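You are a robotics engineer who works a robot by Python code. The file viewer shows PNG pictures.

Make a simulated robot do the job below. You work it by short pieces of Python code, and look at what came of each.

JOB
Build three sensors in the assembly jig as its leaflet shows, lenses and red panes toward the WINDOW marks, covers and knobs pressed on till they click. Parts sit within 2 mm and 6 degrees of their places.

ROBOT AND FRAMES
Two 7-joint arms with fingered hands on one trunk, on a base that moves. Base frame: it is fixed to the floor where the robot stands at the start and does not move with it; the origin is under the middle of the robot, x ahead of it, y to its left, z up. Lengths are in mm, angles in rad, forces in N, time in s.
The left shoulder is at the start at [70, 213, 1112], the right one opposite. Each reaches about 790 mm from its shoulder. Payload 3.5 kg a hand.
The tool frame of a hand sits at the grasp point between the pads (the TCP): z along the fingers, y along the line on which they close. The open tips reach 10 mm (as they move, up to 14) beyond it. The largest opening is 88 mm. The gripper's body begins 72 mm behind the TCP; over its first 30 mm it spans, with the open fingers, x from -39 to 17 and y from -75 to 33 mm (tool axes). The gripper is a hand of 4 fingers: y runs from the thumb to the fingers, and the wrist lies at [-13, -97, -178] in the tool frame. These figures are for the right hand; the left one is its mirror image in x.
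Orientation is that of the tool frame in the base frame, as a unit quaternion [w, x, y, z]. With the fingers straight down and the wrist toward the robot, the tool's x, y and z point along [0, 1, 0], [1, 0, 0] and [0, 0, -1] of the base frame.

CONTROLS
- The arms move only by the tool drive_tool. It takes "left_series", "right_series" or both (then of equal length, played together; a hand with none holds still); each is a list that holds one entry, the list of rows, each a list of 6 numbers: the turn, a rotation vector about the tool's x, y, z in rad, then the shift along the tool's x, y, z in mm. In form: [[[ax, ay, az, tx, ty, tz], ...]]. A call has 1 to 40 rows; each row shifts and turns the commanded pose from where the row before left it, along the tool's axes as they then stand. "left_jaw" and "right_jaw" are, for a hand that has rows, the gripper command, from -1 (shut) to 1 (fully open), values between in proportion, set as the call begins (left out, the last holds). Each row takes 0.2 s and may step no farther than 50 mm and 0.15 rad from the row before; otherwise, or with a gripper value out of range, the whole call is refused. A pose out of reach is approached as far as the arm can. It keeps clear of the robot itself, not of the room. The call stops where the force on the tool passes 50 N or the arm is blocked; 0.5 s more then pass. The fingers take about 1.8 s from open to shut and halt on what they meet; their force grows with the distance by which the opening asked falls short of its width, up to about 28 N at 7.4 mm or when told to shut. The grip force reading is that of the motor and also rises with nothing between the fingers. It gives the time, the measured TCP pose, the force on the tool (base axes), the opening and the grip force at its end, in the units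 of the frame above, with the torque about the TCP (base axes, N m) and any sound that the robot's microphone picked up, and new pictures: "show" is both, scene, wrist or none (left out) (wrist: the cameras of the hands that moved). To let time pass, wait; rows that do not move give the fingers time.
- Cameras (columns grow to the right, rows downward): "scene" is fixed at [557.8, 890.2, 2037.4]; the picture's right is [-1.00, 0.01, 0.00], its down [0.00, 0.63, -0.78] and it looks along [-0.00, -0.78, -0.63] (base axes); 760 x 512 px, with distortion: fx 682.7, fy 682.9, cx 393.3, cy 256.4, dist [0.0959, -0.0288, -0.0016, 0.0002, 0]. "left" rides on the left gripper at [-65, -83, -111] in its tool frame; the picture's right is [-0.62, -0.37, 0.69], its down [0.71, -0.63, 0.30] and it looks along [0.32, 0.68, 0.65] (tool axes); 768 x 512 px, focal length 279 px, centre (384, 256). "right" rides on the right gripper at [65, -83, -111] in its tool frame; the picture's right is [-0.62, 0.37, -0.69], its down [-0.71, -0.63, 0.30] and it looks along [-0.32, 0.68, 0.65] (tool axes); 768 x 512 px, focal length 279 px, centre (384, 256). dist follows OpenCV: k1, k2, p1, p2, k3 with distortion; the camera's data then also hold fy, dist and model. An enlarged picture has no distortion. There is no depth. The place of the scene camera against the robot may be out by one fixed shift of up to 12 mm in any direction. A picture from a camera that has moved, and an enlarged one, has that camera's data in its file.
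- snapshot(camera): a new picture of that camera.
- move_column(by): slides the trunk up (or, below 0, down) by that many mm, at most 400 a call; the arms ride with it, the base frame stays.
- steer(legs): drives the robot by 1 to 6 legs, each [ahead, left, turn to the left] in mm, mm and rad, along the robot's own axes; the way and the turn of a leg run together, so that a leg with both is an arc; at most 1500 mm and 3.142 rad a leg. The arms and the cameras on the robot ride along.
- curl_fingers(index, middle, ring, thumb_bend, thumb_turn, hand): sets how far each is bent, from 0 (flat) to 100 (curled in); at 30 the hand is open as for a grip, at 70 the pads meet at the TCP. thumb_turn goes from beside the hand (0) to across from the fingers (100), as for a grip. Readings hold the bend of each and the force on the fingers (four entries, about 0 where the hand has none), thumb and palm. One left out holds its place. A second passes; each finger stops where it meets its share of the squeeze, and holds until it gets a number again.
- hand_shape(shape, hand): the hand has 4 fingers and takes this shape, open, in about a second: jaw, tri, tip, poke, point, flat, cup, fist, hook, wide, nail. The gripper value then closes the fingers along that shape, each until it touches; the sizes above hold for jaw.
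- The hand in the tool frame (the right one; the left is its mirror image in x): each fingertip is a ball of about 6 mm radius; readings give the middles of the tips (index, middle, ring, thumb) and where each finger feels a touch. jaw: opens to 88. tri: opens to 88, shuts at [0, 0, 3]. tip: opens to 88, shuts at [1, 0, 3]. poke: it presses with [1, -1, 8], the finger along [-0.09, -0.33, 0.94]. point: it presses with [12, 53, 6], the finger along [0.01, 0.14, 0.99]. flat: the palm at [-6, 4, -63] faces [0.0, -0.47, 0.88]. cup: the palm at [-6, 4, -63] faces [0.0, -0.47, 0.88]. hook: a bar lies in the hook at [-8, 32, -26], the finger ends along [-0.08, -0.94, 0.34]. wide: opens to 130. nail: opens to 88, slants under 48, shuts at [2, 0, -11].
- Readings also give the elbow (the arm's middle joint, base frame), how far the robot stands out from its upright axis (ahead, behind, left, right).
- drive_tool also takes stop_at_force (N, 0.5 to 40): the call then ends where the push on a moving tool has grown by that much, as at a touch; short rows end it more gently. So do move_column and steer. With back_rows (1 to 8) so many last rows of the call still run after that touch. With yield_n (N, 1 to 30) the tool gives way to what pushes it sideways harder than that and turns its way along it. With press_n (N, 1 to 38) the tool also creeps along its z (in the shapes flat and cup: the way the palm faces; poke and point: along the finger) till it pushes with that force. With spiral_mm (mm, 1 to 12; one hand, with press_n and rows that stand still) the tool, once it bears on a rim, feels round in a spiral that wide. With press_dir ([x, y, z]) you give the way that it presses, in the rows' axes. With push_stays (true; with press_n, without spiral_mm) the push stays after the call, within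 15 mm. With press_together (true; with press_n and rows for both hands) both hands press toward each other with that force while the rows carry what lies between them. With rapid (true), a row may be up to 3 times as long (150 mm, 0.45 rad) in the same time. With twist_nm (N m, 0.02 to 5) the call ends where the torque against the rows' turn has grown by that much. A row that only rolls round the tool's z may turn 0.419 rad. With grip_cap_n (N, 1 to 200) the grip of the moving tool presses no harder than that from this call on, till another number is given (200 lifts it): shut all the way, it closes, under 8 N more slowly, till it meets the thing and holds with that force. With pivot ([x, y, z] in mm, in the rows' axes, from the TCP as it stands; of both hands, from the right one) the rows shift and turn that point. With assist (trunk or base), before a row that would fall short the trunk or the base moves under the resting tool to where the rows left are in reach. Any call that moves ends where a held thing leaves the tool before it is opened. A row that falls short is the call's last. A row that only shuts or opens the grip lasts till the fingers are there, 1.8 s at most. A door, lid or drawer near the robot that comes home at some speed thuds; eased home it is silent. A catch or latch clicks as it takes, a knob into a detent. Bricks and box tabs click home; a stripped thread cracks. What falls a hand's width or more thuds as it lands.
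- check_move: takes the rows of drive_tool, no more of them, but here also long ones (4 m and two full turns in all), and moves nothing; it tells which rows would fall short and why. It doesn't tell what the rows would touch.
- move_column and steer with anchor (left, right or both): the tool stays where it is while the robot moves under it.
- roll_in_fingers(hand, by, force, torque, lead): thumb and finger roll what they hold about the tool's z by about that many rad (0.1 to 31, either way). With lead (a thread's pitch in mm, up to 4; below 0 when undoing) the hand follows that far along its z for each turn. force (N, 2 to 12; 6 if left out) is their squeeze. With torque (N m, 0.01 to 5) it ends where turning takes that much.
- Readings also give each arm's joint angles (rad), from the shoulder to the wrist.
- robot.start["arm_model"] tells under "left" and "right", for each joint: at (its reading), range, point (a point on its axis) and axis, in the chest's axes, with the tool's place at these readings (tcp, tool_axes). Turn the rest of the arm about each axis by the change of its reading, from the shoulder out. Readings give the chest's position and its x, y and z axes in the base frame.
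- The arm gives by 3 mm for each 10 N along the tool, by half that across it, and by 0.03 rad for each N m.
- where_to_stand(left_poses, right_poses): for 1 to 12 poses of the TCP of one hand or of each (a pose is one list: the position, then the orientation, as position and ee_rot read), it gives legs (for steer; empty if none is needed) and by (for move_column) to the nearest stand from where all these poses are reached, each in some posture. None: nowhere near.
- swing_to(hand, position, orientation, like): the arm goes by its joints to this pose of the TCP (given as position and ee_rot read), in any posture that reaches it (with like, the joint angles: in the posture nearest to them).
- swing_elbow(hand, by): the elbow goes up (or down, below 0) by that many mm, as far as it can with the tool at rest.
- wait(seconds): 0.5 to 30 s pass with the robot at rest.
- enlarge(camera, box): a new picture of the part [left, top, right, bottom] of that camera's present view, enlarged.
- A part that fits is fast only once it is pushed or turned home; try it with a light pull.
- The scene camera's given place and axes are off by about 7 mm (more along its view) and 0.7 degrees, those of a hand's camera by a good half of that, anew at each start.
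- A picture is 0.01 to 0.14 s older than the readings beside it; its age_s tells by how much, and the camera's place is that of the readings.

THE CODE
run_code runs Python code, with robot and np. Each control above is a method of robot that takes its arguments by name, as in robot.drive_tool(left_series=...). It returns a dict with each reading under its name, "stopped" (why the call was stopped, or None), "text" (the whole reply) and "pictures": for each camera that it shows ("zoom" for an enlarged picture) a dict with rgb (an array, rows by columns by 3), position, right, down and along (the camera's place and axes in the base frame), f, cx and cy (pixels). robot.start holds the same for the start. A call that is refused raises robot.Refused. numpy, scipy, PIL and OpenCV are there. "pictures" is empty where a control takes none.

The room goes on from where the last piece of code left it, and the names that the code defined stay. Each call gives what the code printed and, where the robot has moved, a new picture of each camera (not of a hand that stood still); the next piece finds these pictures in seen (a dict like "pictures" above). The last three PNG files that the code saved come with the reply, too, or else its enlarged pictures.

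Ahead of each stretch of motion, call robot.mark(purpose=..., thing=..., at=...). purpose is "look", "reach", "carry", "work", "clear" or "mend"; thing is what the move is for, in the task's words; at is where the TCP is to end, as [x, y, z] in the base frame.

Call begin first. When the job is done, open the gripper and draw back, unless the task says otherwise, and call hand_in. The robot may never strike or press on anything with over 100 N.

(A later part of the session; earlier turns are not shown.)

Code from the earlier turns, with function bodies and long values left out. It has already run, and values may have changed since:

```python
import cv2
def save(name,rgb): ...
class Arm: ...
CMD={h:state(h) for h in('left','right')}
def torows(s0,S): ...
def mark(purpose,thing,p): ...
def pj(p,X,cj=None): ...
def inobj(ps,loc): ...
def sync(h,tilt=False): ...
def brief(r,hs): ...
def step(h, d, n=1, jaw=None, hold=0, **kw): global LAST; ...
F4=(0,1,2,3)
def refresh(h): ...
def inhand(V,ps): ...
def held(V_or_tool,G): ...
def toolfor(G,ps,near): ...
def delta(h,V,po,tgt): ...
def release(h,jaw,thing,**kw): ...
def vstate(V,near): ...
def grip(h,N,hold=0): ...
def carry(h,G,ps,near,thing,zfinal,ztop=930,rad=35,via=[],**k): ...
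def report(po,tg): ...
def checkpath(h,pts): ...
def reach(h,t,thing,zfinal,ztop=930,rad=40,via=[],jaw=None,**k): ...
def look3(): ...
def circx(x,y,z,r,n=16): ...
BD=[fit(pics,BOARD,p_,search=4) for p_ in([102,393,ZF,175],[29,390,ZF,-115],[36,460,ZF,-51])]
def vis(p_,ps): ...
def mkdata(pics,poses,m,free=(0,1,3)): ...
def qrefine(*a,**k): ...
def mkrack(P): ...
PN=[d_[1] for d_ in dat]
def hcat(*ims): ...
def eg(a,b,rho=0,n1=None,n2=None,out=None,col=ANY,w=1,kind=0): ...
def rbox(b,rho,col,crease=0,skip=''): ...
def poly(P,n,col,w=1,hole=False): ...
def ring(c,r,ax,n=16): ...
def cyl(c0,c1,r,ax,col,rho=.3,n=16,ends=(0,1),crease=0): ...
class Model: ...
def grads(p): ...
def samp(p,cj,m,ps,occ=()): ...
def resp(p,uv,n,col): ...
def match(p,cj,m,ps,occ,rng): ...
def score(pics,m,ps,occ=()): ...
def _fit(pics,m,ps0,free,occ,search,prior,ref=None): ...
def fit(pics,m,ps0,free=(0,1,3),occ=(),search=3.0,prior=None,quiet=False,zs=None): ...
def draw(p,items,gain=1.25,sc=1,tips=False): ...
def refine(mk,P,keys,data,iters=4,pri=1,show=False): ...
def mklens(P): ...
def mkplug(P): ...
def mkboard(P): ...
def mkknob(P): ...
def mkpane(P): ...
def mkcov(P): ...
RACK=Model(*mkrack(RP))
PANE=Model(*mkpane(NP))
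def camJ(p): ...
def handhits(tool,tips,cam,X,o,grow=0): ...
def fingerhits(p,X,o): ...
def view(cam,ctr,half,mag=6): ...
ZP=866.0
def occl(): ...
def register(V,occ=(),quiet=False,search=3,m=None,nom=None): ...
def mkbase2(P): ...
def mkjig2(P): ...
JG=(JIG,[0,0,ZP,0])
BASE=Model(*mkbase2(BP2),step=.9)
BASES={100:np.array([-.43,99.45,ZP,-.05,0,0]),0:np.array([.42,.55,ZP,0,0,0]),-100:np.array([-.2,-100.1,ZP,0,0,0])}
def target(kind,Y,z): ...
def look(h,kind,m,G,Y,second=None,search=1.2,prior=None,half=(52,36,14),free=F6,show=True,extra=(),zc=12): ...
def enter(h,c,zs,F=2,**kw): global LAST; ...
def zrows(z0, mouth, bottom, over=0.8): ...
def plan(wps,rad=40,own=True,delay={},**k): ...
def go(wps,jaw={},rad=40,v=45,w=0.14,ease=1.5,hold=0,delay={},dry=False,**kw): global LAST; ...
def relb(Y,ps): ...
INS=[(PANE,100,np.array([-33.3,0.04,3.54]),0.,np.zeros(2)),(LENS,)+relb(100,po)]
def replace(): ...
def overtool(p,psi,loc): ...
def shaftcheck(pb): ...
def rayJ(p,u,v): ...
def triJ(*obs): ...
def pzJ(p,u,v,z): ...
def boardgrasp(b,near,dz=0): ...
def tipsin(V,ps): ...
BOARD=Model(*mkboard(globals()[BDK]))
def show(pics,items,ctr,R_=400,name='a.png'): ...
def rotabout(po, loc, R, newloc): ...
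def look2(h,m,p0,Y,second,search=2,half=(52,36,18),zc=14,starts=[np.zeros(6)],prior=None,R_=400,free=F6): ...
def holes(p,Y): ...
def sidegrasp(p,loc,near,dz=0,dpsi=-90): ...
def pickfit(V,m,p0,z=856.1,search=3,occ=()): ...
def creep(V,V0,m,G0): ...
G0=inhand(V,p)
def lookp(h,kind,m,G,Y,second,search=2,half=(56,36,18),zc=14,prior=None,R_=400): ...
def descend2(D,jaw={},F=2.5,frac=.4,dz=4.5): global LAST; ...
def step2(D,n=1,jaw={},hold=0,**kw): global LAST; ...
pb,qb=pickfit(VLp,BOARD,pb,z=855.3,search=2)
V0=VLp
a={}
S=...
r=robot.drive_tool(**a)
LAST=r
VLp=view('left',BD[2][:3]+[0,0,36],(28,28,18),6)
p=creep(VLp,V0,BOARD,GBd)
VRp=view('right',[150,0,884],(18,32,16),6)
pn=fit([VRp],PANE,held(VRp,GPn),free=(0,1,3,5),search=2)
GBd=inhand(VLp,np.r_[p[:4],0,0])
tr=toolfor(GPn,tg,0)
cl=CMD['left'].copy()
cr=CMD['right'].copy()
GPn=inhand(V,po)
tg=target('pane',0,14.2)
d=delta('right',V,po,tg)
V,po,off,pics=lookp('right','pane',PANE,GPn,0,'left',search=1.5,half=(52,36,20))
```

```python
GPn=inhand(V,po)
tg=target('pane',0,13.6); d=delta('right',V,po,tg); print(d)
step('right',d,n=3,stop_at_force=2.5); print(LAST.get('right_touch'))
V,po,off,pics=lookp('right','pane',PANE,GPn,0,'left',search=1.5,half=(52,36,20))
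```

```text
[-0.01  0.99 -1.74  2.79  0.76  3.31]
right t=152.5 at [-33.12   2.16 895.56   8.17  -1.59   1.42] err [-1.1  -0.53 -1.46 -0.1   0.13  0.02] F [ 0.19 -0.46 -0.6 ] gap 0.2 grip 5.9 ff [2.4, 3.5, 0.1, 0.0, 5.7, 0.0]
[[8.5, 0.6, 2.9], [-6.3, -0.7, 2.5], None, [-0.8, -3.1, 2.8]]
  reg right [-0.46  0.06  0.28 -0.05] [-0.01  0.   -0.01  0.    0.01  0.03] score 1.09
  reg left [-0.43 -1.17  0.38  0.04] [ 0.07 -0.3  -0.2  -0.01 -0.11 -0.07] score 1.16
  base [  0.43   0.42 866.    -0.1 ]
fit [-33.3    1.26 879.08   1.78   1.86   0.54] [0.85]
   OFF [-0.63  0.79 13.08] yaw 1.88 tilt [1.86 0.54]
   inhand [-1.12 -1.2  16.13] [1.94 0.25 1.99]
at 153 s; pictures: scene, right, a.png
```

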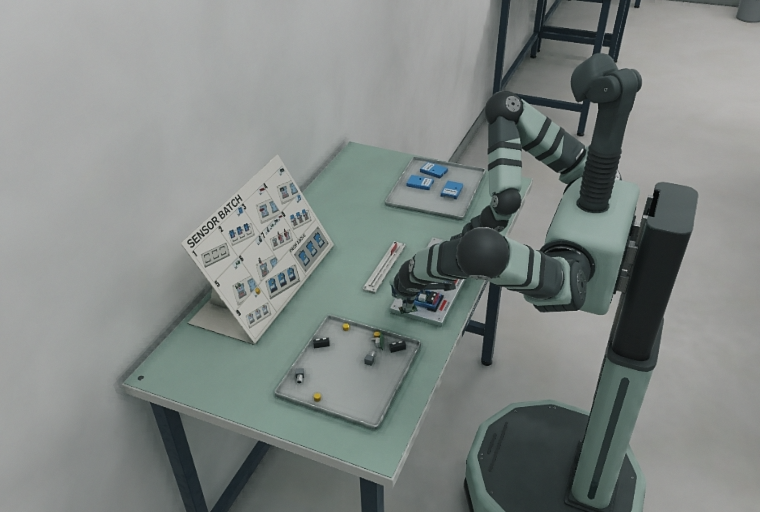

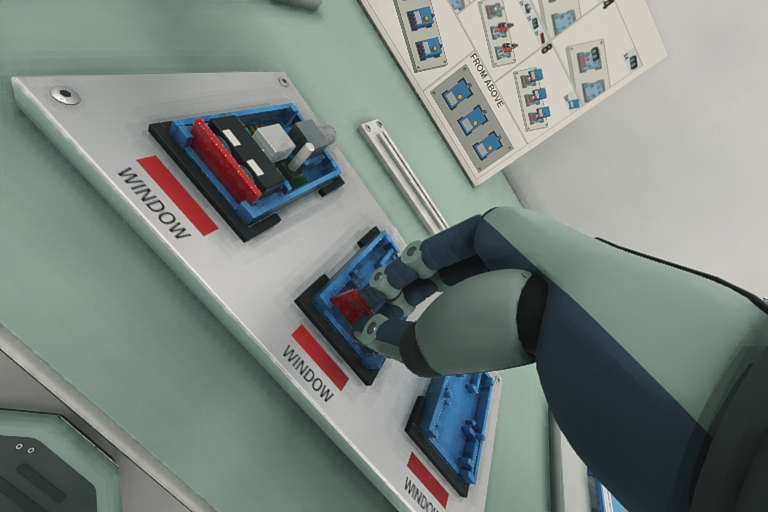

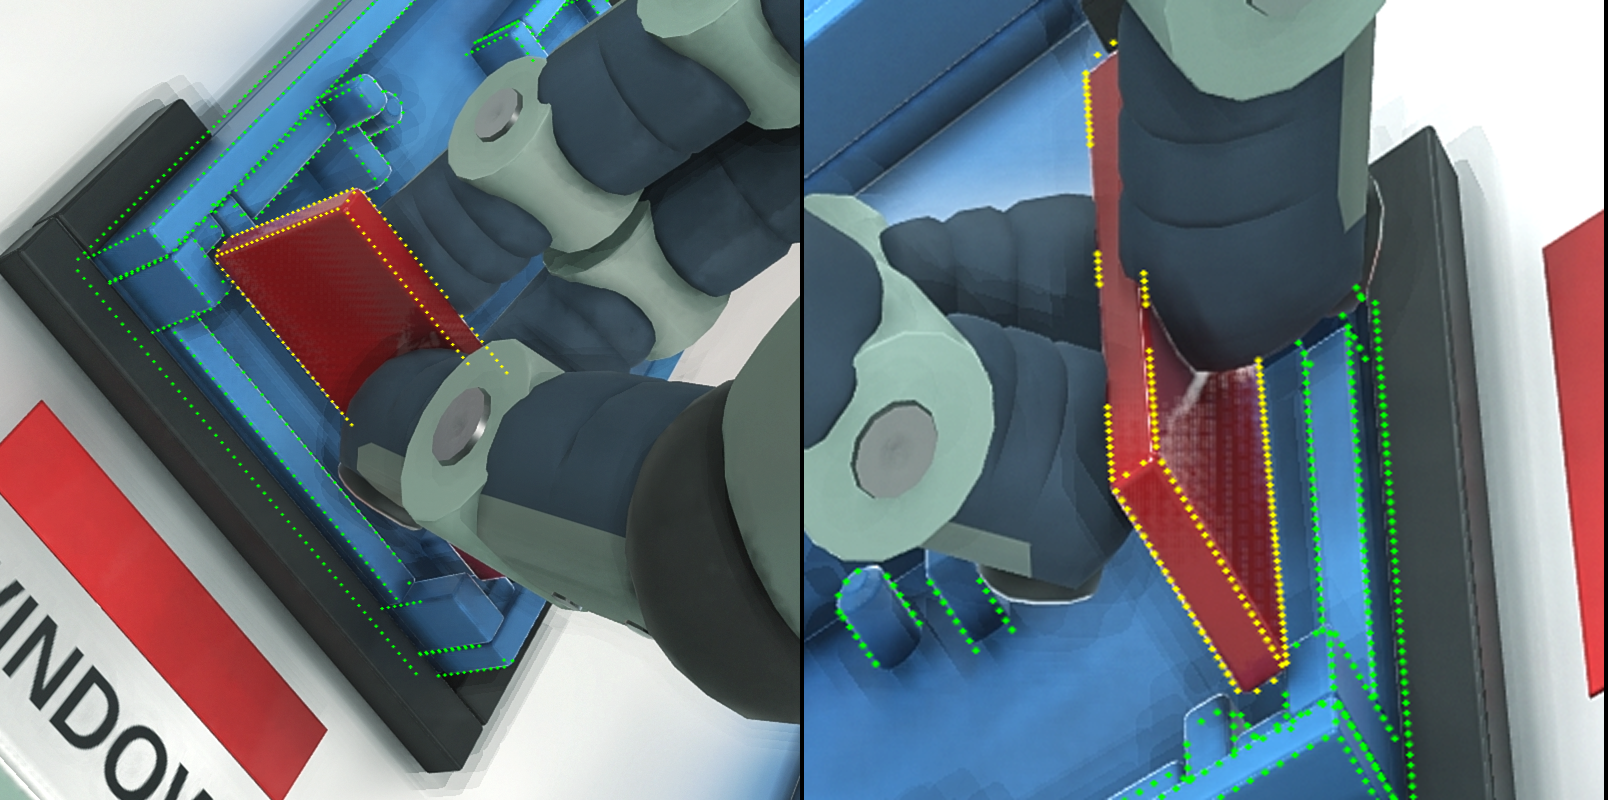

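```python
ims=[]
for p in pics:
    c=[pj(p,inobj(po,[x,-20,17.6])) for x in(-1.5,1.5)]+[pj(p,inobj(po,[x,-20,0])) for x in(-1.5,1.5)]
    u,v=c[0].astype(int); im=cv2.resize(np.clip(p['rgb'][v-70:v+70,u-70:u+70]*1.6,0,255).astype(np.uint8),None,fx=5,fy=5,interpolation=cv2.INTER_CUBIC)
    for k in c: cv2.circle(im,(int((k[0]-u+70.5)*5),int((k[1]-v+70.5)*5)),4,(255,255,0),-1)
    for x in(-1.5,1.5):
        for y in np.arange(-20,-8,1.): k=pj(p,inobj(po,[x,y,17.6])); cv2.circle(im,(int((k[0]-u+70.5)*5),int((k[1]-v+70.5)*5)),2,(255,255,0),-1)
    ims.append(im)
save('a.png',hcat(*ims))
```

```text
at 153 s; pictures: a.png
```

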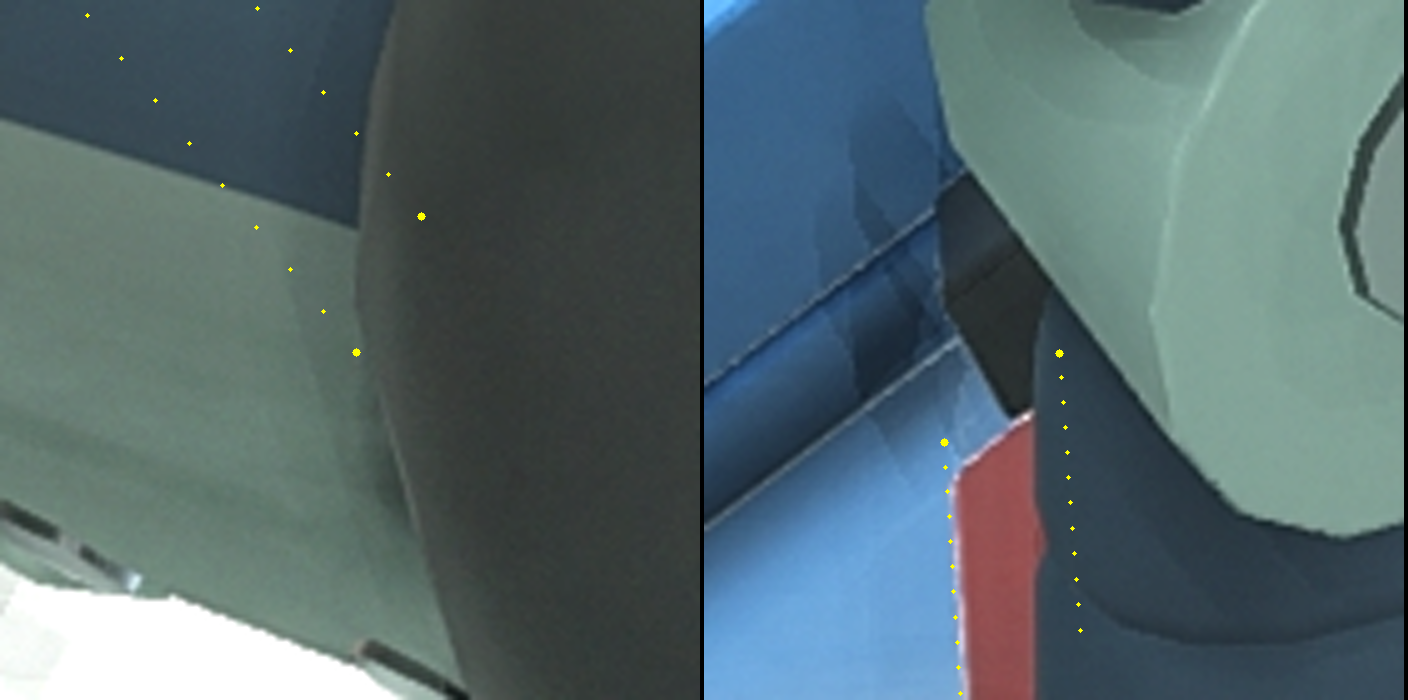

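```python
GPn=inhand(V,po)
tg=target('pane',0,po[2]-ZP); tg[3]+=.5; tg[4]=.5; d=delta('right',V,po,tg); print(d)
zs=zrows(po[2]-ZP,12.6,4.0,over=.3); print(np.round(zs,1))
enter('right',d,[0]+zs,F=2); print(LAST.get('right_touch'))
V,po,off,pics=lookp('right','pane',PANE,GPn,0,'left',search=1.5,half=(52,36,20))
```

```text
[ 0.49 -0.42 -0.02 -1.34 -0.38 -1.42]
[0.  0.7 1.4 2.1 3.9 5.7 7.5 8.5 9.5]
right t=155.0 at [-32.17   1.34 884.99   6.8   -2.13   0.07] err [-0.64 -0.93 -2.53 -0.13 -0.03  0.08] F [ 0.45 -0.03  0.4 ] gap 0.2 grip 6.5 ff [2.2, 3.5, 0.1, 0.1, 5.8, 0.0]
[[7.9, 1.2, 3.2], [-7.3, -1.0, 3.5], None, [-1.4, -2.4, 2.8]]
  reg right [-0.3   0.12 -1.51 -0.07] [ 0.   -0.02 -0.03 -0.03 -0.04  0.03] score 1.14
  reg left [-0.37 -1.28  0.42  0.04] [ 0.06 -0.25 -0.15 -0.01 -0.12 -0.07] score 1.17
  base [  0.42   0.1  866.     0.21]
fit [-32.7   -0.11 869.91   0.23   0.65   1.52] [0.74]
   OFF [-0.01 -0.09  3.91] yaw 0.03 tilt [0.65 1.52]
   inhand [-1.19 -1.58 16.56] [ 0.02  1.67 -0.21]
at 155 s; pictures: scene, right, a.png
```

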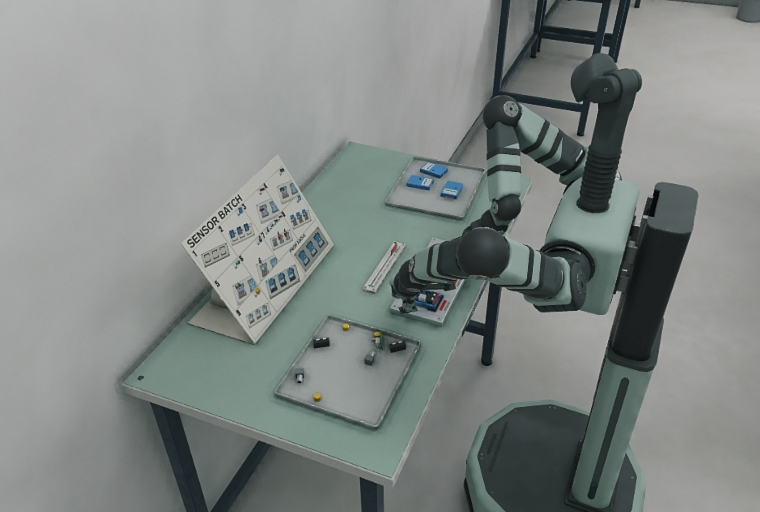

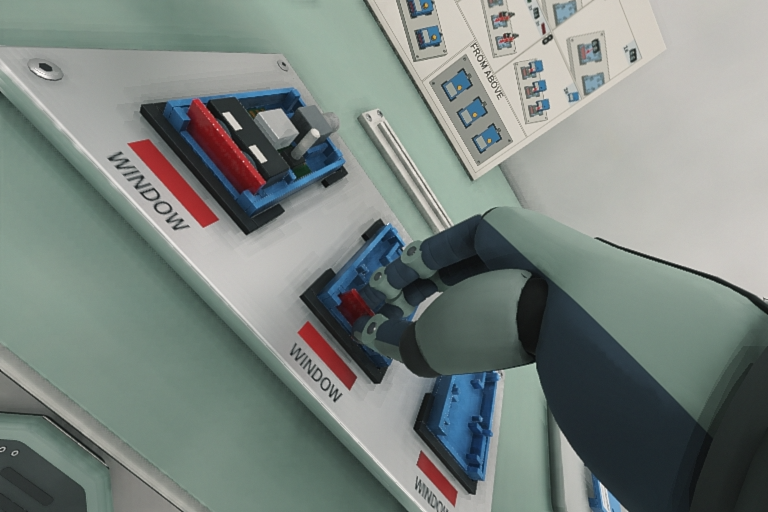

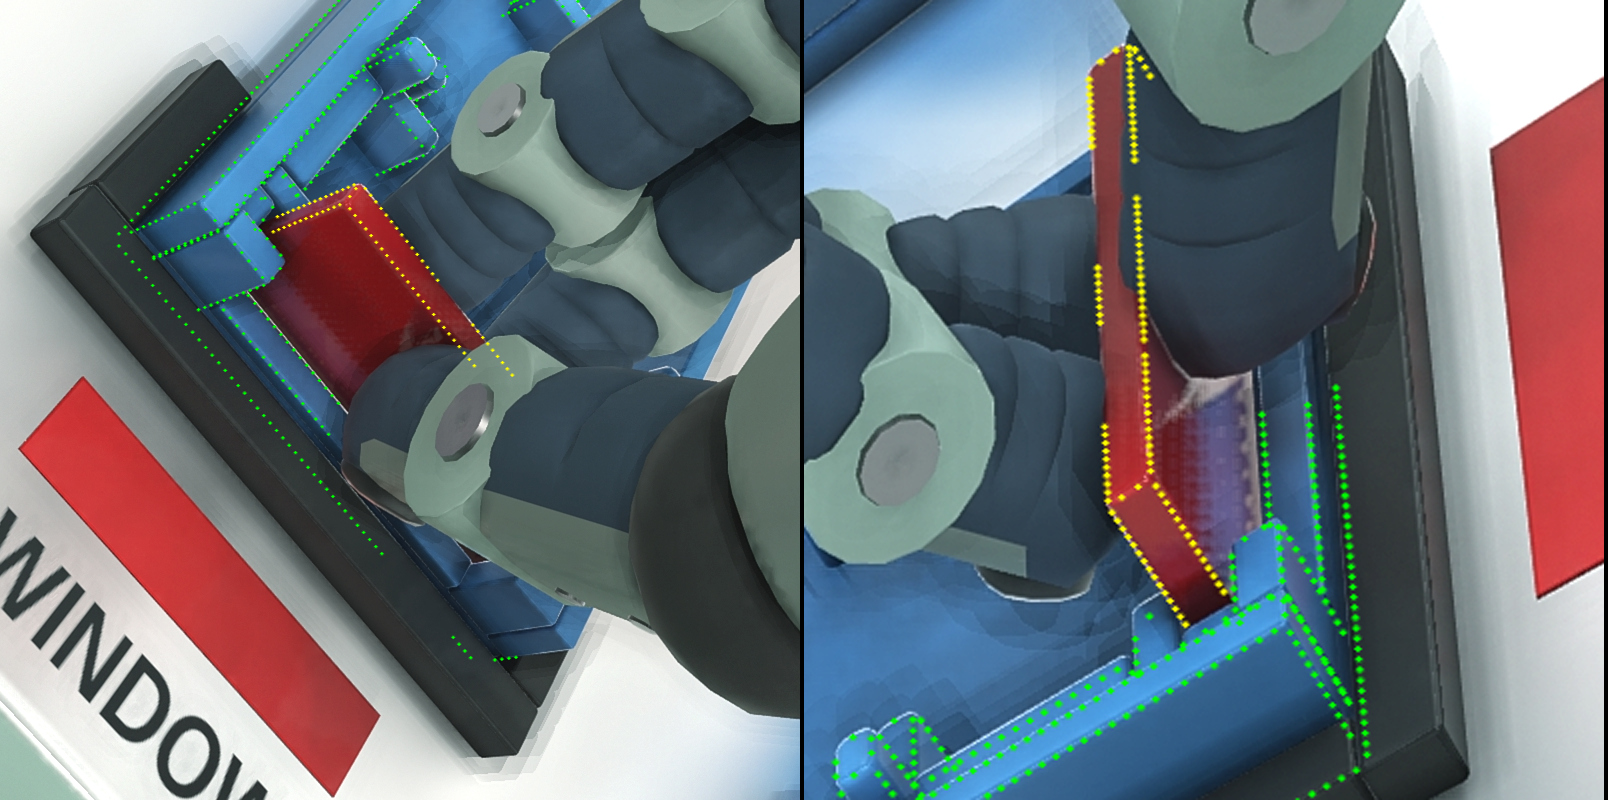

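```python
INS.append((PANE,)+relb(0,np.r_[po[:3],BASES[0][3],0,0])); replace()
release('right',18,'red pane')
gr=np.r_[149.3,-64,890,0,0,0]
sync('right',tilt=True); cr=CMD['right'].copy(); mark('reach','red pane',gr+[0,0,-16,0,0,0])
go({'right':[np.r_[cr[:2],918,cr[3:]],np.r_[gr[:2],912,gr[3:]],gr]},rad=18,hold=2)
VR2=view('right',[150,-10,862],(24,110,14),4); pr=fit([VR2],RACK,[149,0,858.5,0],free=F4,search=3)
VRp=view('right',[150,-65,870],(18,32,18),6); pn,qn=pickfit(VRp,PANE,PN[2]+[pr[0]-149.8,pr[1],0,0,0,0],z=pr[2],search=2); print(tipsin(VRp,qn))
VL=view('left',[-6,0,ZP+12],(52,36,16),6); register(VL,occl()); p=fit([VL],PANE,target('pane',0,3.7),free=(0,1,3,5),search=1,occ=[JG,(BASE,BASES[0])]); report(p,target('pane',0,0))
save('a.png',hcat(draw(VRp,[(PANE,pn)],tips=True),draw(VL,[(PANE,p),(BASE,BASES[0])],gain=1.5)))
```

```text
right t=156.5 at [-32.02   1.54 884.78   6.81  -2.12   0.07] err [-0.49 -0.73 -2.74 -0.12 -0.02  0.08] F [ 0.29  0.88 -0.3 ] gap 16.4 grip 0.1 ff [0.0, 0.0, 0.0, 0.1, 0.0, 0.0]
right t=158.4 at [149.73 -66.52 892.94   0.12  -0.06   0.31] err [ 0.43 -2.52  2.94  0.12 -0.06  0.31] F [-0.16 -0.39 -0.4 ] gap 16.7 grip 0.0 ff [0.0, 0.0, 0.0, 0.0, 0.0, 0.0]
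fit [149.7   -1.44 858.15   0.02   0.     0.  ] score [0.87 0.88 0.88]
fit [149.6  -65.85 858.15   0.07   0.     0.  ] score [0.55]
[[ 16.32   7.66  31.75]
 [ 16.34  -7.14  30.28]
 [ -4.4  -21.43  81.68]
 [-14.97  -0.67  31.78]]
  reg left [-0.43 -1.08  0.54  0.04] [ 0.09 -0.38 -0.28 -0.02 -0.12 -0.07] score 1.03
fit [-32.87   0.35 869.7    0.2    0.     0.14] score [1.02]
   OFF [-0.19  0.37  3.7 ] yaw -0.01 tilt [0.   0.14]
at 158 s; pictures: scene, right, a.png
```

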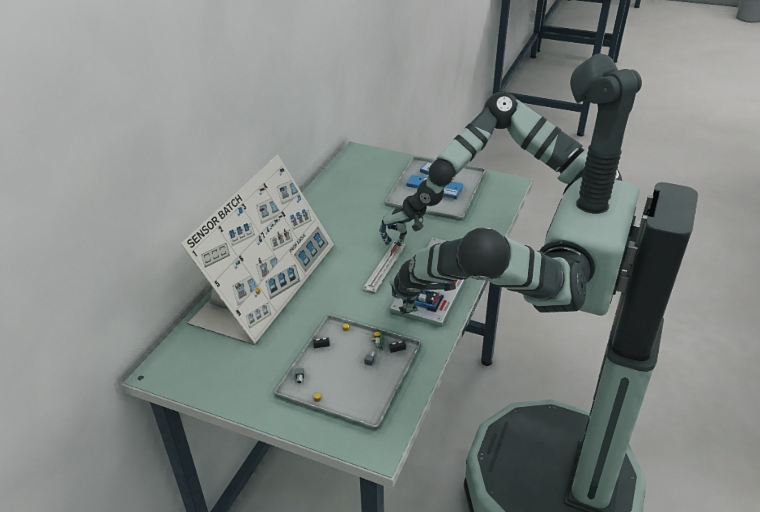

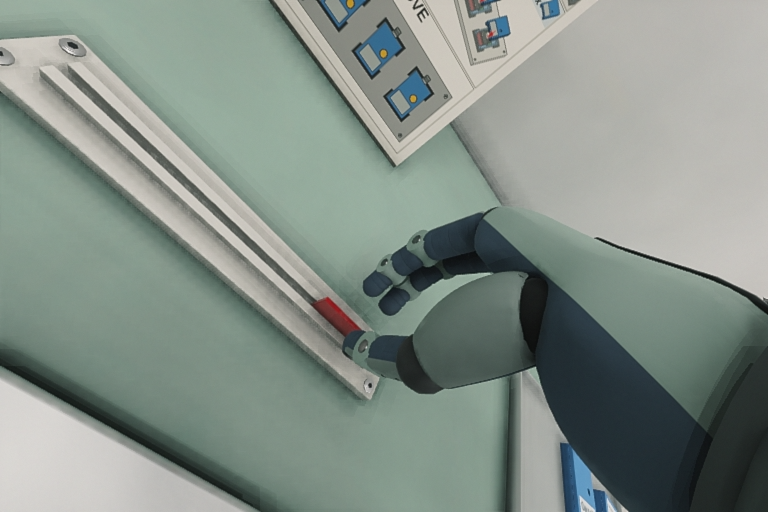

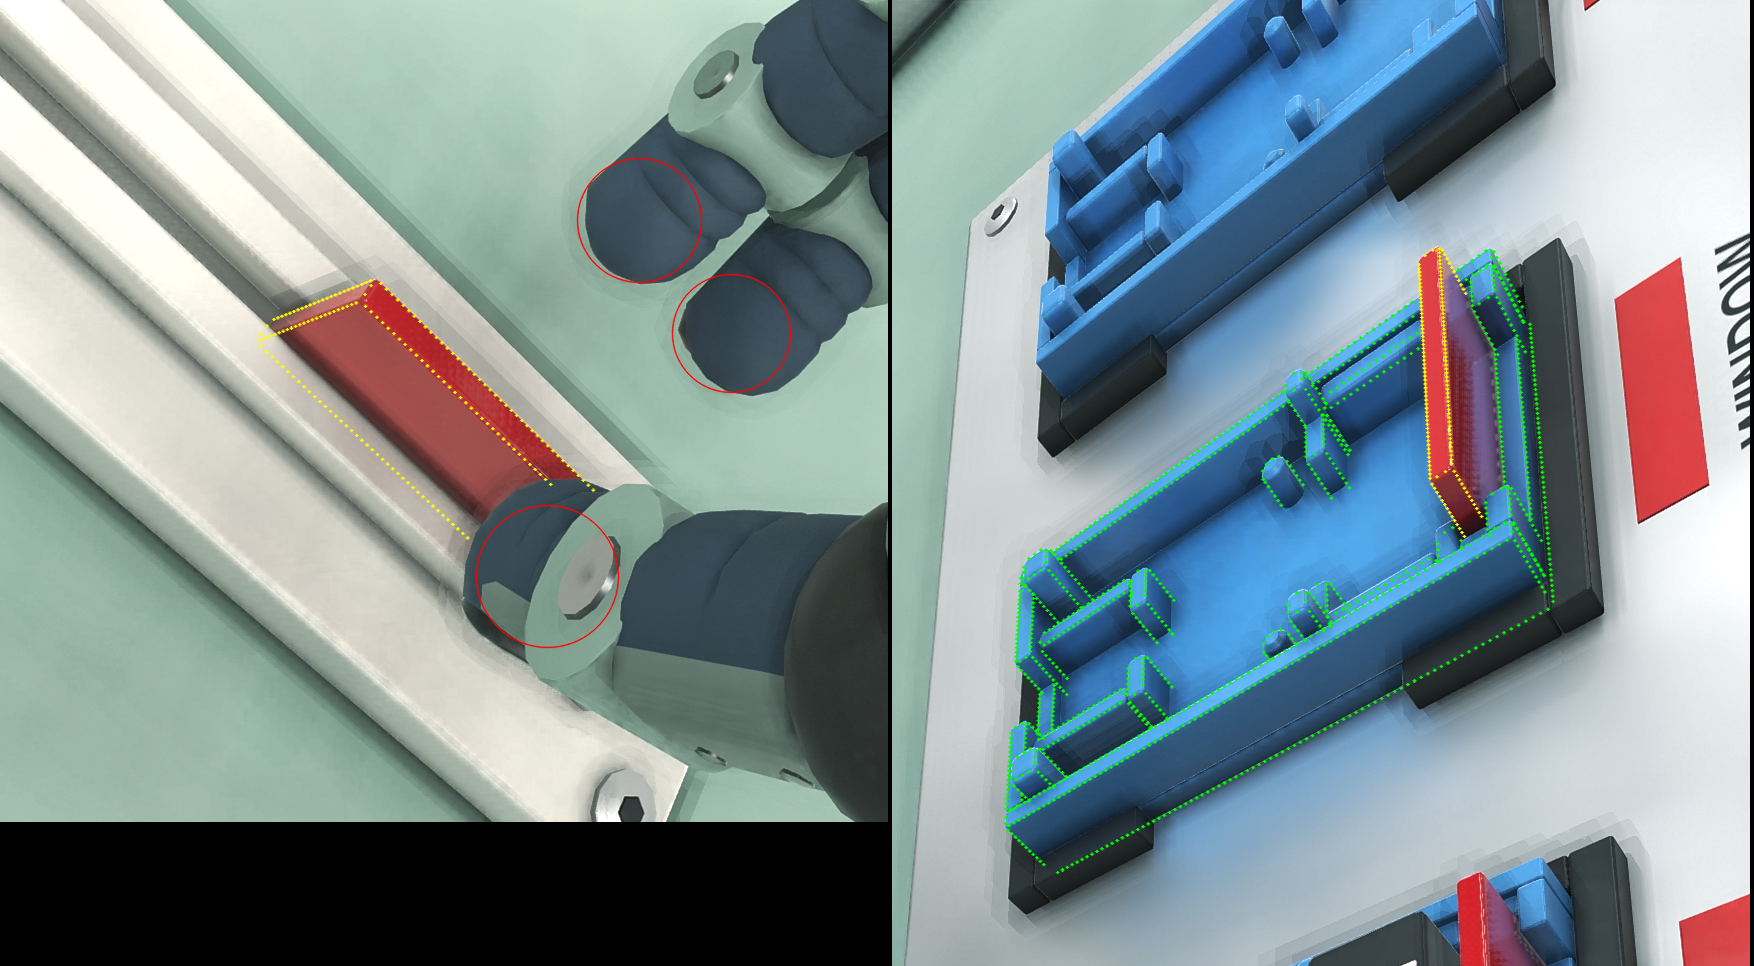

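```python
descend2({'right':[-.2,-1.0,-18.8]})
VR2=view('right',[150,-10,862],(24,110,14),4); pr=fit([VR2],RACK,pr,free=F4,search=2)
VRp=view('right',[150,-65,868],(18,32,16),6); pn,qn=pickfit(VRp,PANE,pn,z=pr[2],search=2); T=tipsin(VRp,qn); print(T)
hz=T[[0,1,3],2].mean(); cx=(T[:2,0].mean()+T[3,0])/2
assert 11<hz<16 and abs(cx)<2.5
step2({'right':[-cx*.7,0,np.clip(12.8-hz,-1.5,1)]},jaw={'right':0},hold=4,grip_cap_n=6.5)
assert LAST['right_touch'][3] and LAST['right_touch'][0]
mark('carry','red pane',[-32,-99,886])
S=[CMD['right']+[0,0,z,0,0,0] for z in (0,3,8,16)]; r=robot.drive_tool(right_series=[torows(CMD['right'],S)]); CMD['right']=S[-1]; LAST=r; brief(r,['right']); print(r['right_touch'])
VRp=view('right',[150,-65,884],(18,32,16),6); G0=(np.array([-.7,-1.2,15.6]),GPn[1]); pn=fit([VRp],PANE,held(VRp,G0),free=(0,1,3,5),search=2.5); print(inhand(VRp,pn)[0])
save('a.png',draw(VRp,[(PANE,pn)],tips=True))
```

```text
right t=159.8 at [148.12 -65.61 874.21   0.11  -0.01   0.27] err [-0.98 -0.61  3.01  0.11 -0.01  0.27] F [-0.14  0.59 -0.1 ] gap 16.7 grip 0.1 ff [0.0, 0.0, 0.0, 0.1, 0.0, 0.1]
fit [148.58   0.46 859.75   0.04   0.     0.  ] score [0.87 0.87 0.87]
fit [148.47 -64.84 859.75  -0.01   0.     0.  ] score [0.58]
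[[ 15.83   7.58  11.4 ]
 [ 15.86  -7.21   9.93]
 [ -4.82 -21.49  61.36]
 [-15.46  -0.78  11.46]]
Traceback (most recent call last):
  File "code128", line 5, in <module>
    assert 11<hz<16 and abs(cx)<2.5
           ^^^^^^^^^^^^^^^^^^^^^^^^
AssertionError
at 160 s; pictures: scene, right, 1707_zoom.png, 1708_zoom.png, 1709_zoom.png
```

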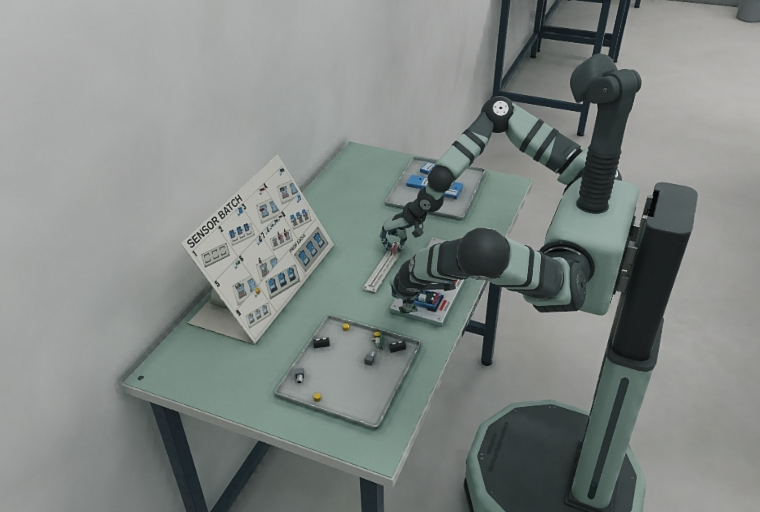

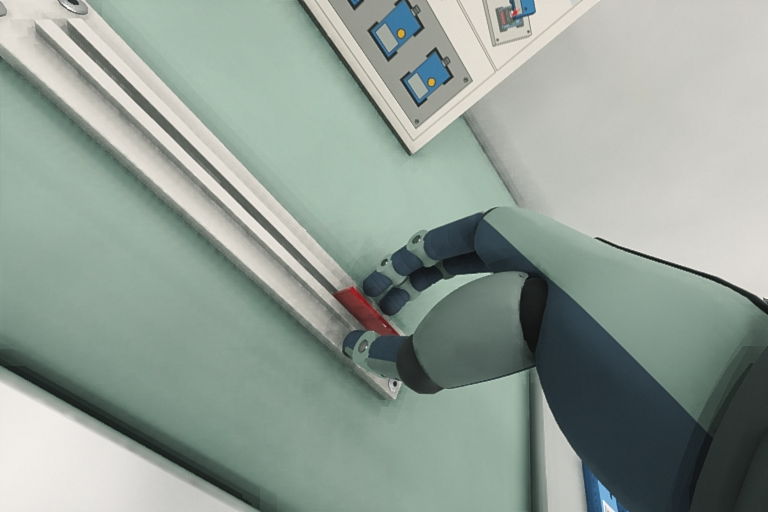

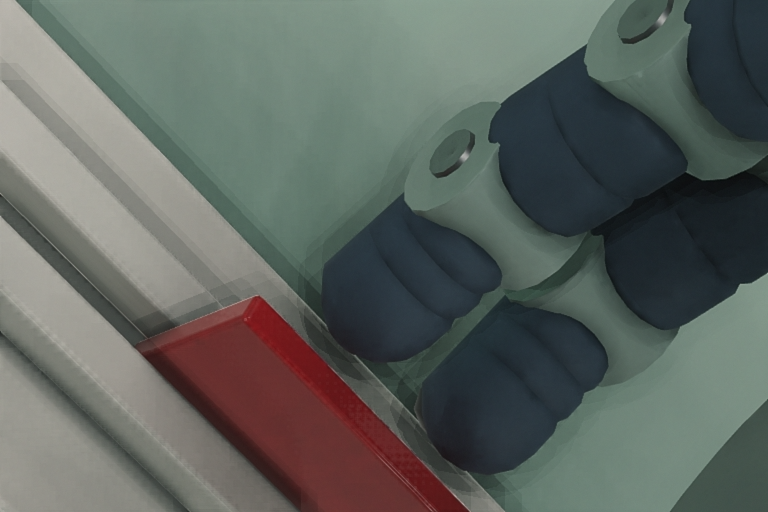

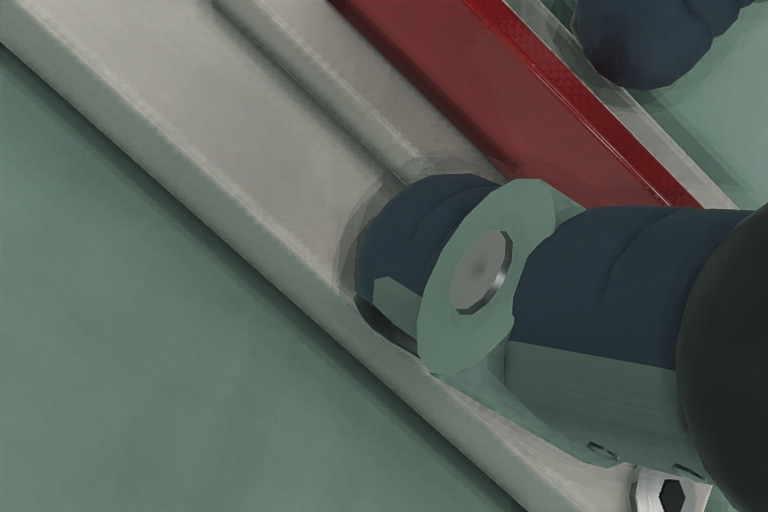

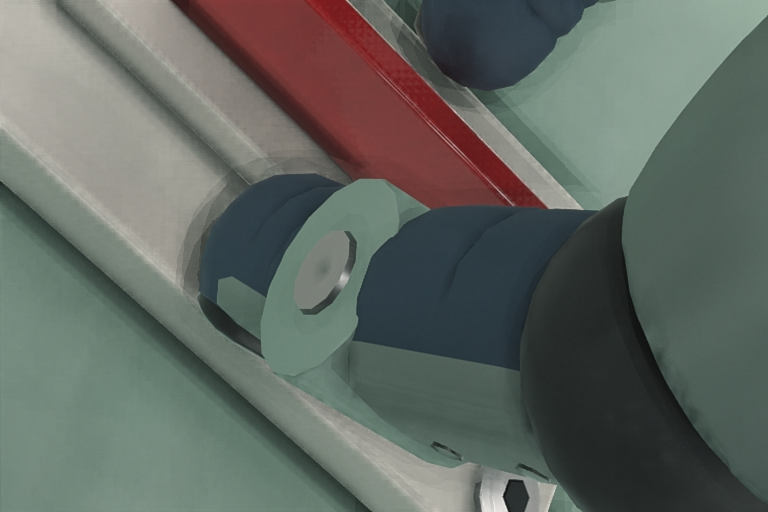

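```python
step2({'right':[-.1,0,1.0]},jaw={'right':0},hold=4,grip_cap_n=6.5)
assert LAST['right_touch'][3] and LAST['right_touch'][0]
mark('carry','red pane',[-32,-99,886])
S=[CMD['right']+[0,0,z,0,0,0] for z in (0,3,8,16)]; r=robot.drive_tool(right_series=[torows(CMD['right'],S)]); CMD['right']=S[-1]; LAST=r; brief(r,['right']); print(r['right_touch'])
VRp=view('right',[150,-65,884],(18,32,16),6); G0=(np.array([-.7,-1.2,15.4]),GPn[1]); pn=fit([VRp],PANE,held(VRp,G0),free=(0,1,3,5),search=2.5); print(inhand(VRp,pn)[0],held(VRp,G0))
save('a.png',draw(VRp,[(PANE,pn)],tips=True))
```

```text
right t=161.3 at [148.41 -65.2  874.65   0.1   -0.03   0.27] err [-0.59 -0.2   2.45  0.1  -0.03  0.27] F [0.53 1.08 0.9 ] gap 0.0 grip 6.8 ff [4.1, 3.9, 0.0, 0.0, 7.6, 0.0]
   [[8.5, 5.3, 4.2], [-7.8, 5.0, 3.6], [-20.8, -6.7, -50.3], [-0.4, -5.8, 3.6]] [[7.3, 1.2, 2.8], [-8.1, 0.9, 3.9], None, [0.5, -2.3, 2.9]]
right t=162.5 at [147.69 -64.92 888.64  -0.02   0.06   0.25] err [-1.31  0.08  0.44 -0.02  0.06  0.25] F [0.91 0.16 0.  ] gap 0.0 grip 6.5 ff [3.7, 3.9, 0.1, 0.1, 7.7, 0.0]
[[8.5, 1.8, 2.6], [-7.2, 1.9, 4.0], None, [0.1, -1.7, 2.9]]
fit [147.32 -64.83 873.24  -0.63   0.52   2.07] score [0.72]
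[ 0.02 -0.36 15.4 ] [146.48 -65.56 873.24  -6.49   0.52   2.07]
at 163 s; pictures: scene, right, a.png
```

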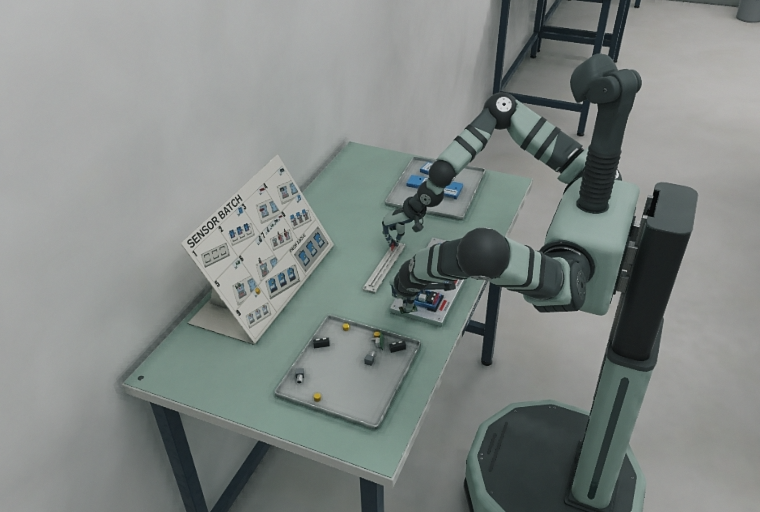

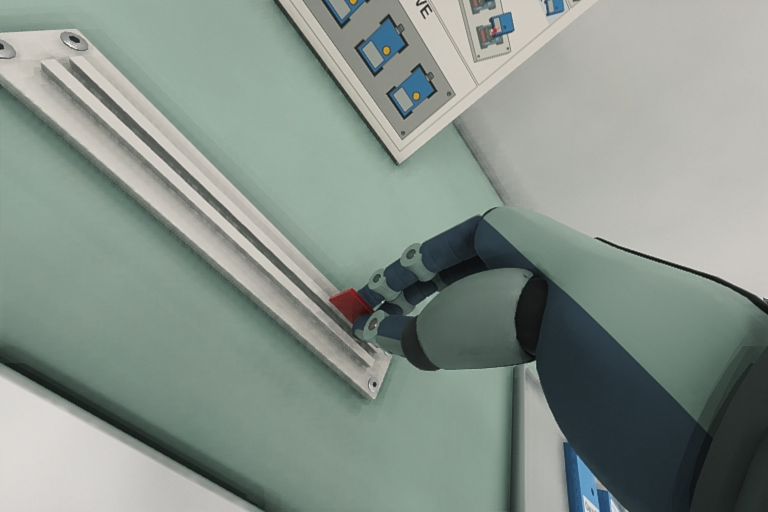

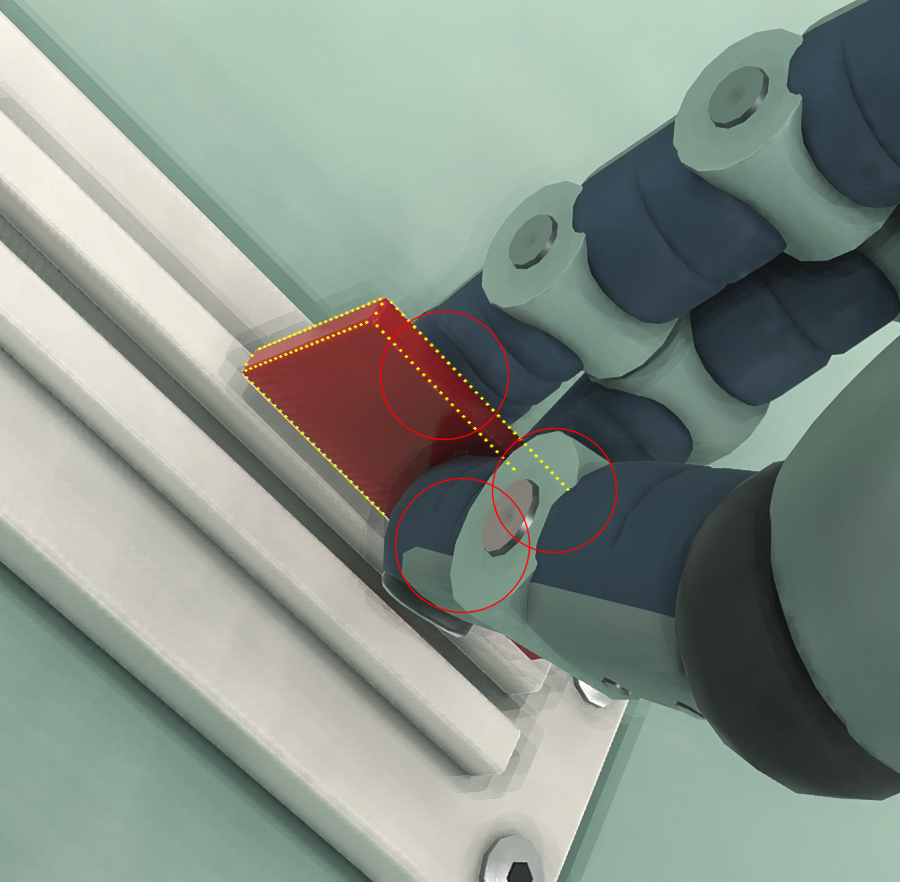

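```python
GPn=inhand(VRp,np.r_[pn[:4],0,1])
tg=target('pane',-100,20); tr=toolfor(GPn,tg,0); print(tr)
sync('left'); sync('right'); cl=CMD['left'].copy(); cr=CMD['right'].copy()
mark('carry','red pane',tr+[0,0,-16,0,0,0])
go({'right':[np.r_[cr[:2],916,cr[3:]],np.r_[tr[:2],916,tr[3:]],tr],'left':[[8,110,925,-48]]},rad={'right':18,'left':30},hold=2,delay={'left':3})
print(LAST.get('left_touch'),LAST.get('right_touch'))
V,po,off,pics=lookp('right','pane',PANE,GPn,-100,'left',search=2,half=(52,36,20))
```

```text
[ -33.19 -100.19  901.41    0.62   -0.94    0.23]
NOT MOVED: right hand would fall short: row 6 (row 6: joint 4 at its end (1 is at the shoulder); short by 10.0 mm and 0.0 rad; the last pose is in reach with the trunk moved by 50.0 mm; with assist the robot looks for a place from which the rows are in reach)
left fingertips at the last pose, as now bent (base frame): [[509.0, -394.0, 922.0], [513.0, -379.0, 975.0], [525.0, -373.0, 981.0], [502.0, -371.0, 923.0]]
right fingertips at the last pose, as now bent (base frame): [[396.0, -559.0, 898.0], [390.0, -573.0, 897.0], [376.0, -583.0, 957.0], [383.0, -562.0, 899.0]]
Traceback (most recent call last):
  File "code130", line 5, in <module>
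    go({'right':[np.r_[cr[:2],916,cr[3:]],np.r_[tr[:2],916,tr[3:]],tr],'left':[[8,110,925,-48]]},rad={'right':18,'left':30},hold=2,delay={'left':3})
    ~~^^^^^^^^^^^^^^^^^^^^^^^^^^^^^^^^^^^^^^^^^^^^^^^^^^^^^^^^^^^^^^^^^^^^^^^^^^^^^^^^^^^^^^^^^^^^^^^^^^^^^^^^^^^^^^^^^^^^^^^^^^^^^^^^^^^^^^^^^^^^^^
  File "code70", line 13, in go
    if 'every row is in reach' not in c['text']: print('NOT MOVED:',c['text']); raise RuntimeError('reach')
                                                                                ^^^^^^^^^^^^^^^^^^^^^^^^^^^
RuntimeError: reach
at 163 s; pictures: scene
```

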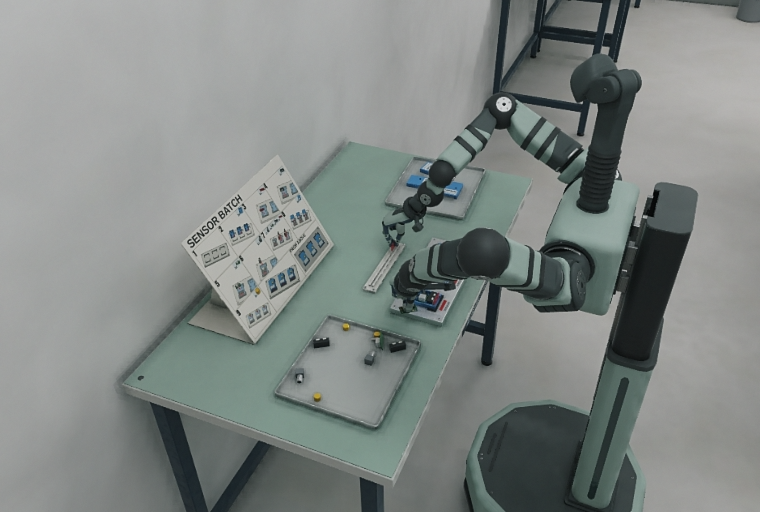

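```python
for z in (908,902,895,886):
    print(z,end=' '); checkpath('right',[np.r_[cr[:2],z,cr[3:]],np.r_[tr[:2],z,tr[3:]]])
checkpath('right',[np.r_[cr[:2],916,cr[3:]],np.r_[tr[:2],916,180],np.r_[tr[:2],886,180]])
checkpath('right',[np.r_[cr[:2],916,cr[3:]],np.r_[tr[:2],916,-180],np.r_[tr[:2],886,-180]])
print(robot.start['arm_model']['right']); print(LAST['text'])
```

```text
908 3 ['right hand would fall short: row 3 (row 3: joint 4 at its end (1 is at the shoulder); short by 13.0 mm and 0.0 rad; the last pose is in reach with the trunk moved by 50.0 mm; with assist the robot looks for a place from which the rows are in reach)']
902 3 ['right hand would fall short: row 3 (row 3: joint 4 at its end (1 is at the shoulder); short by 12.0 mm and 0.0 rad; the last pose is in reach with the trunk moved by 50.0 mm; with assist the robot looks for a place from which the rows are in reach)']
895 3 ['right hand would fall short: row 3 (row 3: joint 4 at its end (1 is at the shoulder); short by 10.0 mm and 0.0 rad; the last pose is in reach with the trunk moved by 50.0 mm; with assist the robot looks for a place from which the rows are in reach)']
886 3 ['right hand would fall short: row 3 (row 3: joint 4 at its end (1 is at the shoulder); short by 9.0 mm and 0.0 rad; the last pose is in reach with the trunk moved by 50.0 mm; with assist the robot looks for a place from which the rows are in reach)']
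9 ['every row is in reach']
8 ["right hand would fall short: row 5, 6, 7, 8 (row 5: the arm would meet the robot's body; short by 24.0 mm and 0.419 rad; another posture of the arm reaches the last pose; with assist the robot looks for a place from which the rows are in reach)"]
{'at': [2.95938, 0.6833, -1.76243, 1.34216, -1.38282, -0.61017, -0.57194], 'range': [[-1.15192, 2.96706], [-0.40143, 2.56563], [-2.56563, 2.56563], [0.03491, 2.51327], [-1.46608, 1.46608], [-2.00713, 2.00713], [-3.00197, 3.00197]], 'point': [[68.0, -142.5, 0.7], [68.0, -210.0, 0.8], [80.3, -265.8, 68.5], [100.4, -417.8, 209.9], [48.8, -626.8, 149.7], [112.4, -649.3, 123.6], [145.6, -649.5, 79.8]], 'axis': [[0.0, -1.0, 0.0026], [0.9838, -0.0005, -0.1795], [0.1392, -0.6293, 0.7646], [0.9442, -0.1484, -0.2941], [-0.2032, 0.4401, -0.8746], [-0.4312, -0.8422, -0.3237], [0.604, -0.0029, -0.797]], 'slides': [False, False, False, False, False, False, False], 'tcp': [209.7, -637.4, -54.0], 'tool_axes': [[-0.0003, 1.0, -0.0039], [1.0, 0.0003, 0.0027], [0.0027, -0.0039, -1.0]]}
time_s: 162.5
left_position: [539.7, -307.6, 924.5]
left_ee_rot: [0.001, 0.99, 0.138, 0.002]
left_wrist_force: [0.0, -0.6, 0.3]
left_ft_torque: [0.0, 0.0, 0.05]
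left_finger_gap: 8.7
left_grip_force: 6.5
left_shape: tip
left_bend: [64.0, 100.0, 100.0, 66.0, 100.0]
left_finger forces: [7.2, 0.0, 0.0, 0.0, 7.2, 0.0]
left_fingertips: [[-1.9, 10.6, 4.1], [8.5, -2.0, -48.8], [20.4, -4.9, -54.7], [0.1, -13.7, 3.2]]
left_touch: [[-1.3, 7.9, 3.9], -, -, [-0.2, -8.2, 2.5]]
left_joint angles: [2.738, 0.726, 0.094, 2.29, 0.101, -0.129, -1.248]
left_elbow: [408.5, -30.3, 1307.0]
right_position: [569.1, -600.8, 888.6]
right_ee_rot: [-0.002, 0.831, 0.557, 0.002]
right_wrist_force: [0.9, -0.2, 0.0]
right_ft_torque: [0.0, -0.03, 0.0]
right_finger_gap: 0.0
right_grip_force: 6.5
right_shape: tri
right_bend: [70.0, 70.0, 100.0, 70.0, 100.0]
right_finger forces: [3.7, 3.9, 0.1, 0.1, 7.7, 0.0]
right_fingertips: [[8.5, 5.3, 4.2], [-6.8, 5.5, 4.7], [-20.6, -4.3, -54.8], [-0.4, -5.8, 3.6]]
right_touch: [[8.5, 1.8, 2.6], [-7.2, 1.9, 4.0], -, [0.1, -1.7, 2.9]]
right_joint angles: [2.079, 0.213, 0.92, 1.742, 0.906, 0.244, -0.086]
right_elbow: [293.7, -692.0, 1240.0]
right joints allow a turn about the tool's z of: [1.047, -2.618]
trunk travel left (down, up): [-677.0, 163.0]
robot x, y, heading: [81.7, -327.1, -0.403]
stands out: [592.0, 265.0, 484.0, 318.0]
chest position: [84.5, -332.0, 1112.4]
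chest axes: [[0.921, -0.3895, -0.0029], [0.3895, 0.921, -0.0009], [0.0031, -0.0003, 1.0]]
at 163 s; pictures: scene
```

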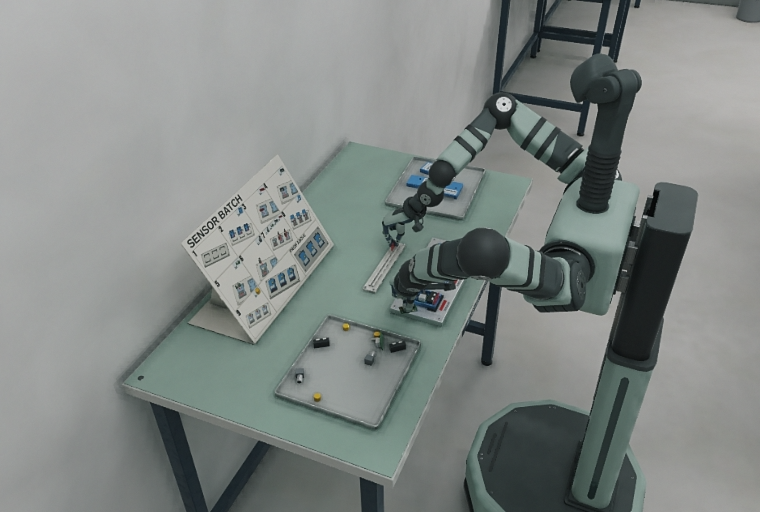

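```python
mark('carry','red pane',tr+[0,0,-16,0,0,0])
LAST=robot.move_column(by=65); print(LAST['chest position'],LAST.get('left_touch'),LAST.get('right_touch'))
refresh('left');refresh('right');sync('left'); sync('right'); cl=CMD['left'].copy(); cr=CMD['right'].copy(); print(cl,cr)
go({'right':[np.r_[tr[:2],918,tr[3:]],tr],'left':[[8,110,925,-48]]},rad={'right':16,'left':30},hold=2,delay={'left':2})
print(LAST.get('left_touch'),LAST.get('right_touch'))
V,po,off,pics=lookp('right','pane',PANE,GPn,-100,'left',search=2,half=(52,36,20))
```

```text
[86.3, -331.7, 1179.8] [[-0.2, 8.2, 3.5], None, None, [-1.0, -8.4, 3.5]] [[8.2, 0.7, 3.2], [-7.7, 0.9, 4.1], None, [-0.1, -2.1, 2.5]]
[ 11.99 194.96 988.34 -51.8    0.     0.  ] [149.39 -66.03 952.21   0.03   0.     0.  ]
right t=165.8 at [-34.3  -98.2  902.39   0.67  -0.77   0.3 ] err [-1.11  1.98  0.99  0.06  0.17  0.06] F [-0.44 -0.51 -0.5 ] gap 0.0 grip 6.8 ff [3.7, 3.8, 0.0, 0.1, 7.6, 0.0]
left t=165.8 at [  8.01 111.23 927.1  -48.11  -0.05   0.11] err [ 0.01  1.23  2.1  -0.11 -0.05  0.11] F [ 0.11 -0.28 -0.4 ] gap 8.5 grip 6.7 ff [6.9, 0.1, 0.0, 0.0, 7.0, 0.0]
[[-0.9, 7.9, 4.6], None, None, [-1.4, -8.0, 3.2]] [[8.2, 0.9, 2.7], [-6.2, 0.6, 5.0], None, [-0.2, -1.9, 3.7]]
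  reg right [ 0.06  0.03 -0.26 -0.01] [ 0.01 -0.   -0.04 -0.   -0.02 -0.01] score 1.18
  reg left [0.32 0.33 1.65 0.08] [ 0.1  -0.29 -0.36 -0.02 -0.12 -0.09] score 1.09
  base [  0.26 -99.96 866.    -0.17]
fit [-34.64 -97.94 886.99   0.85   1.26   2.74] [0.88]
   OFF [-1.81  1.92 20.99] yaw 1.03 tilt [1.26 2.74]
   inhand [ 0.23 -0.51 15.67] [1.16 2.56 0.75]
at 166 s; pictures: scene, right, left, a.png
```

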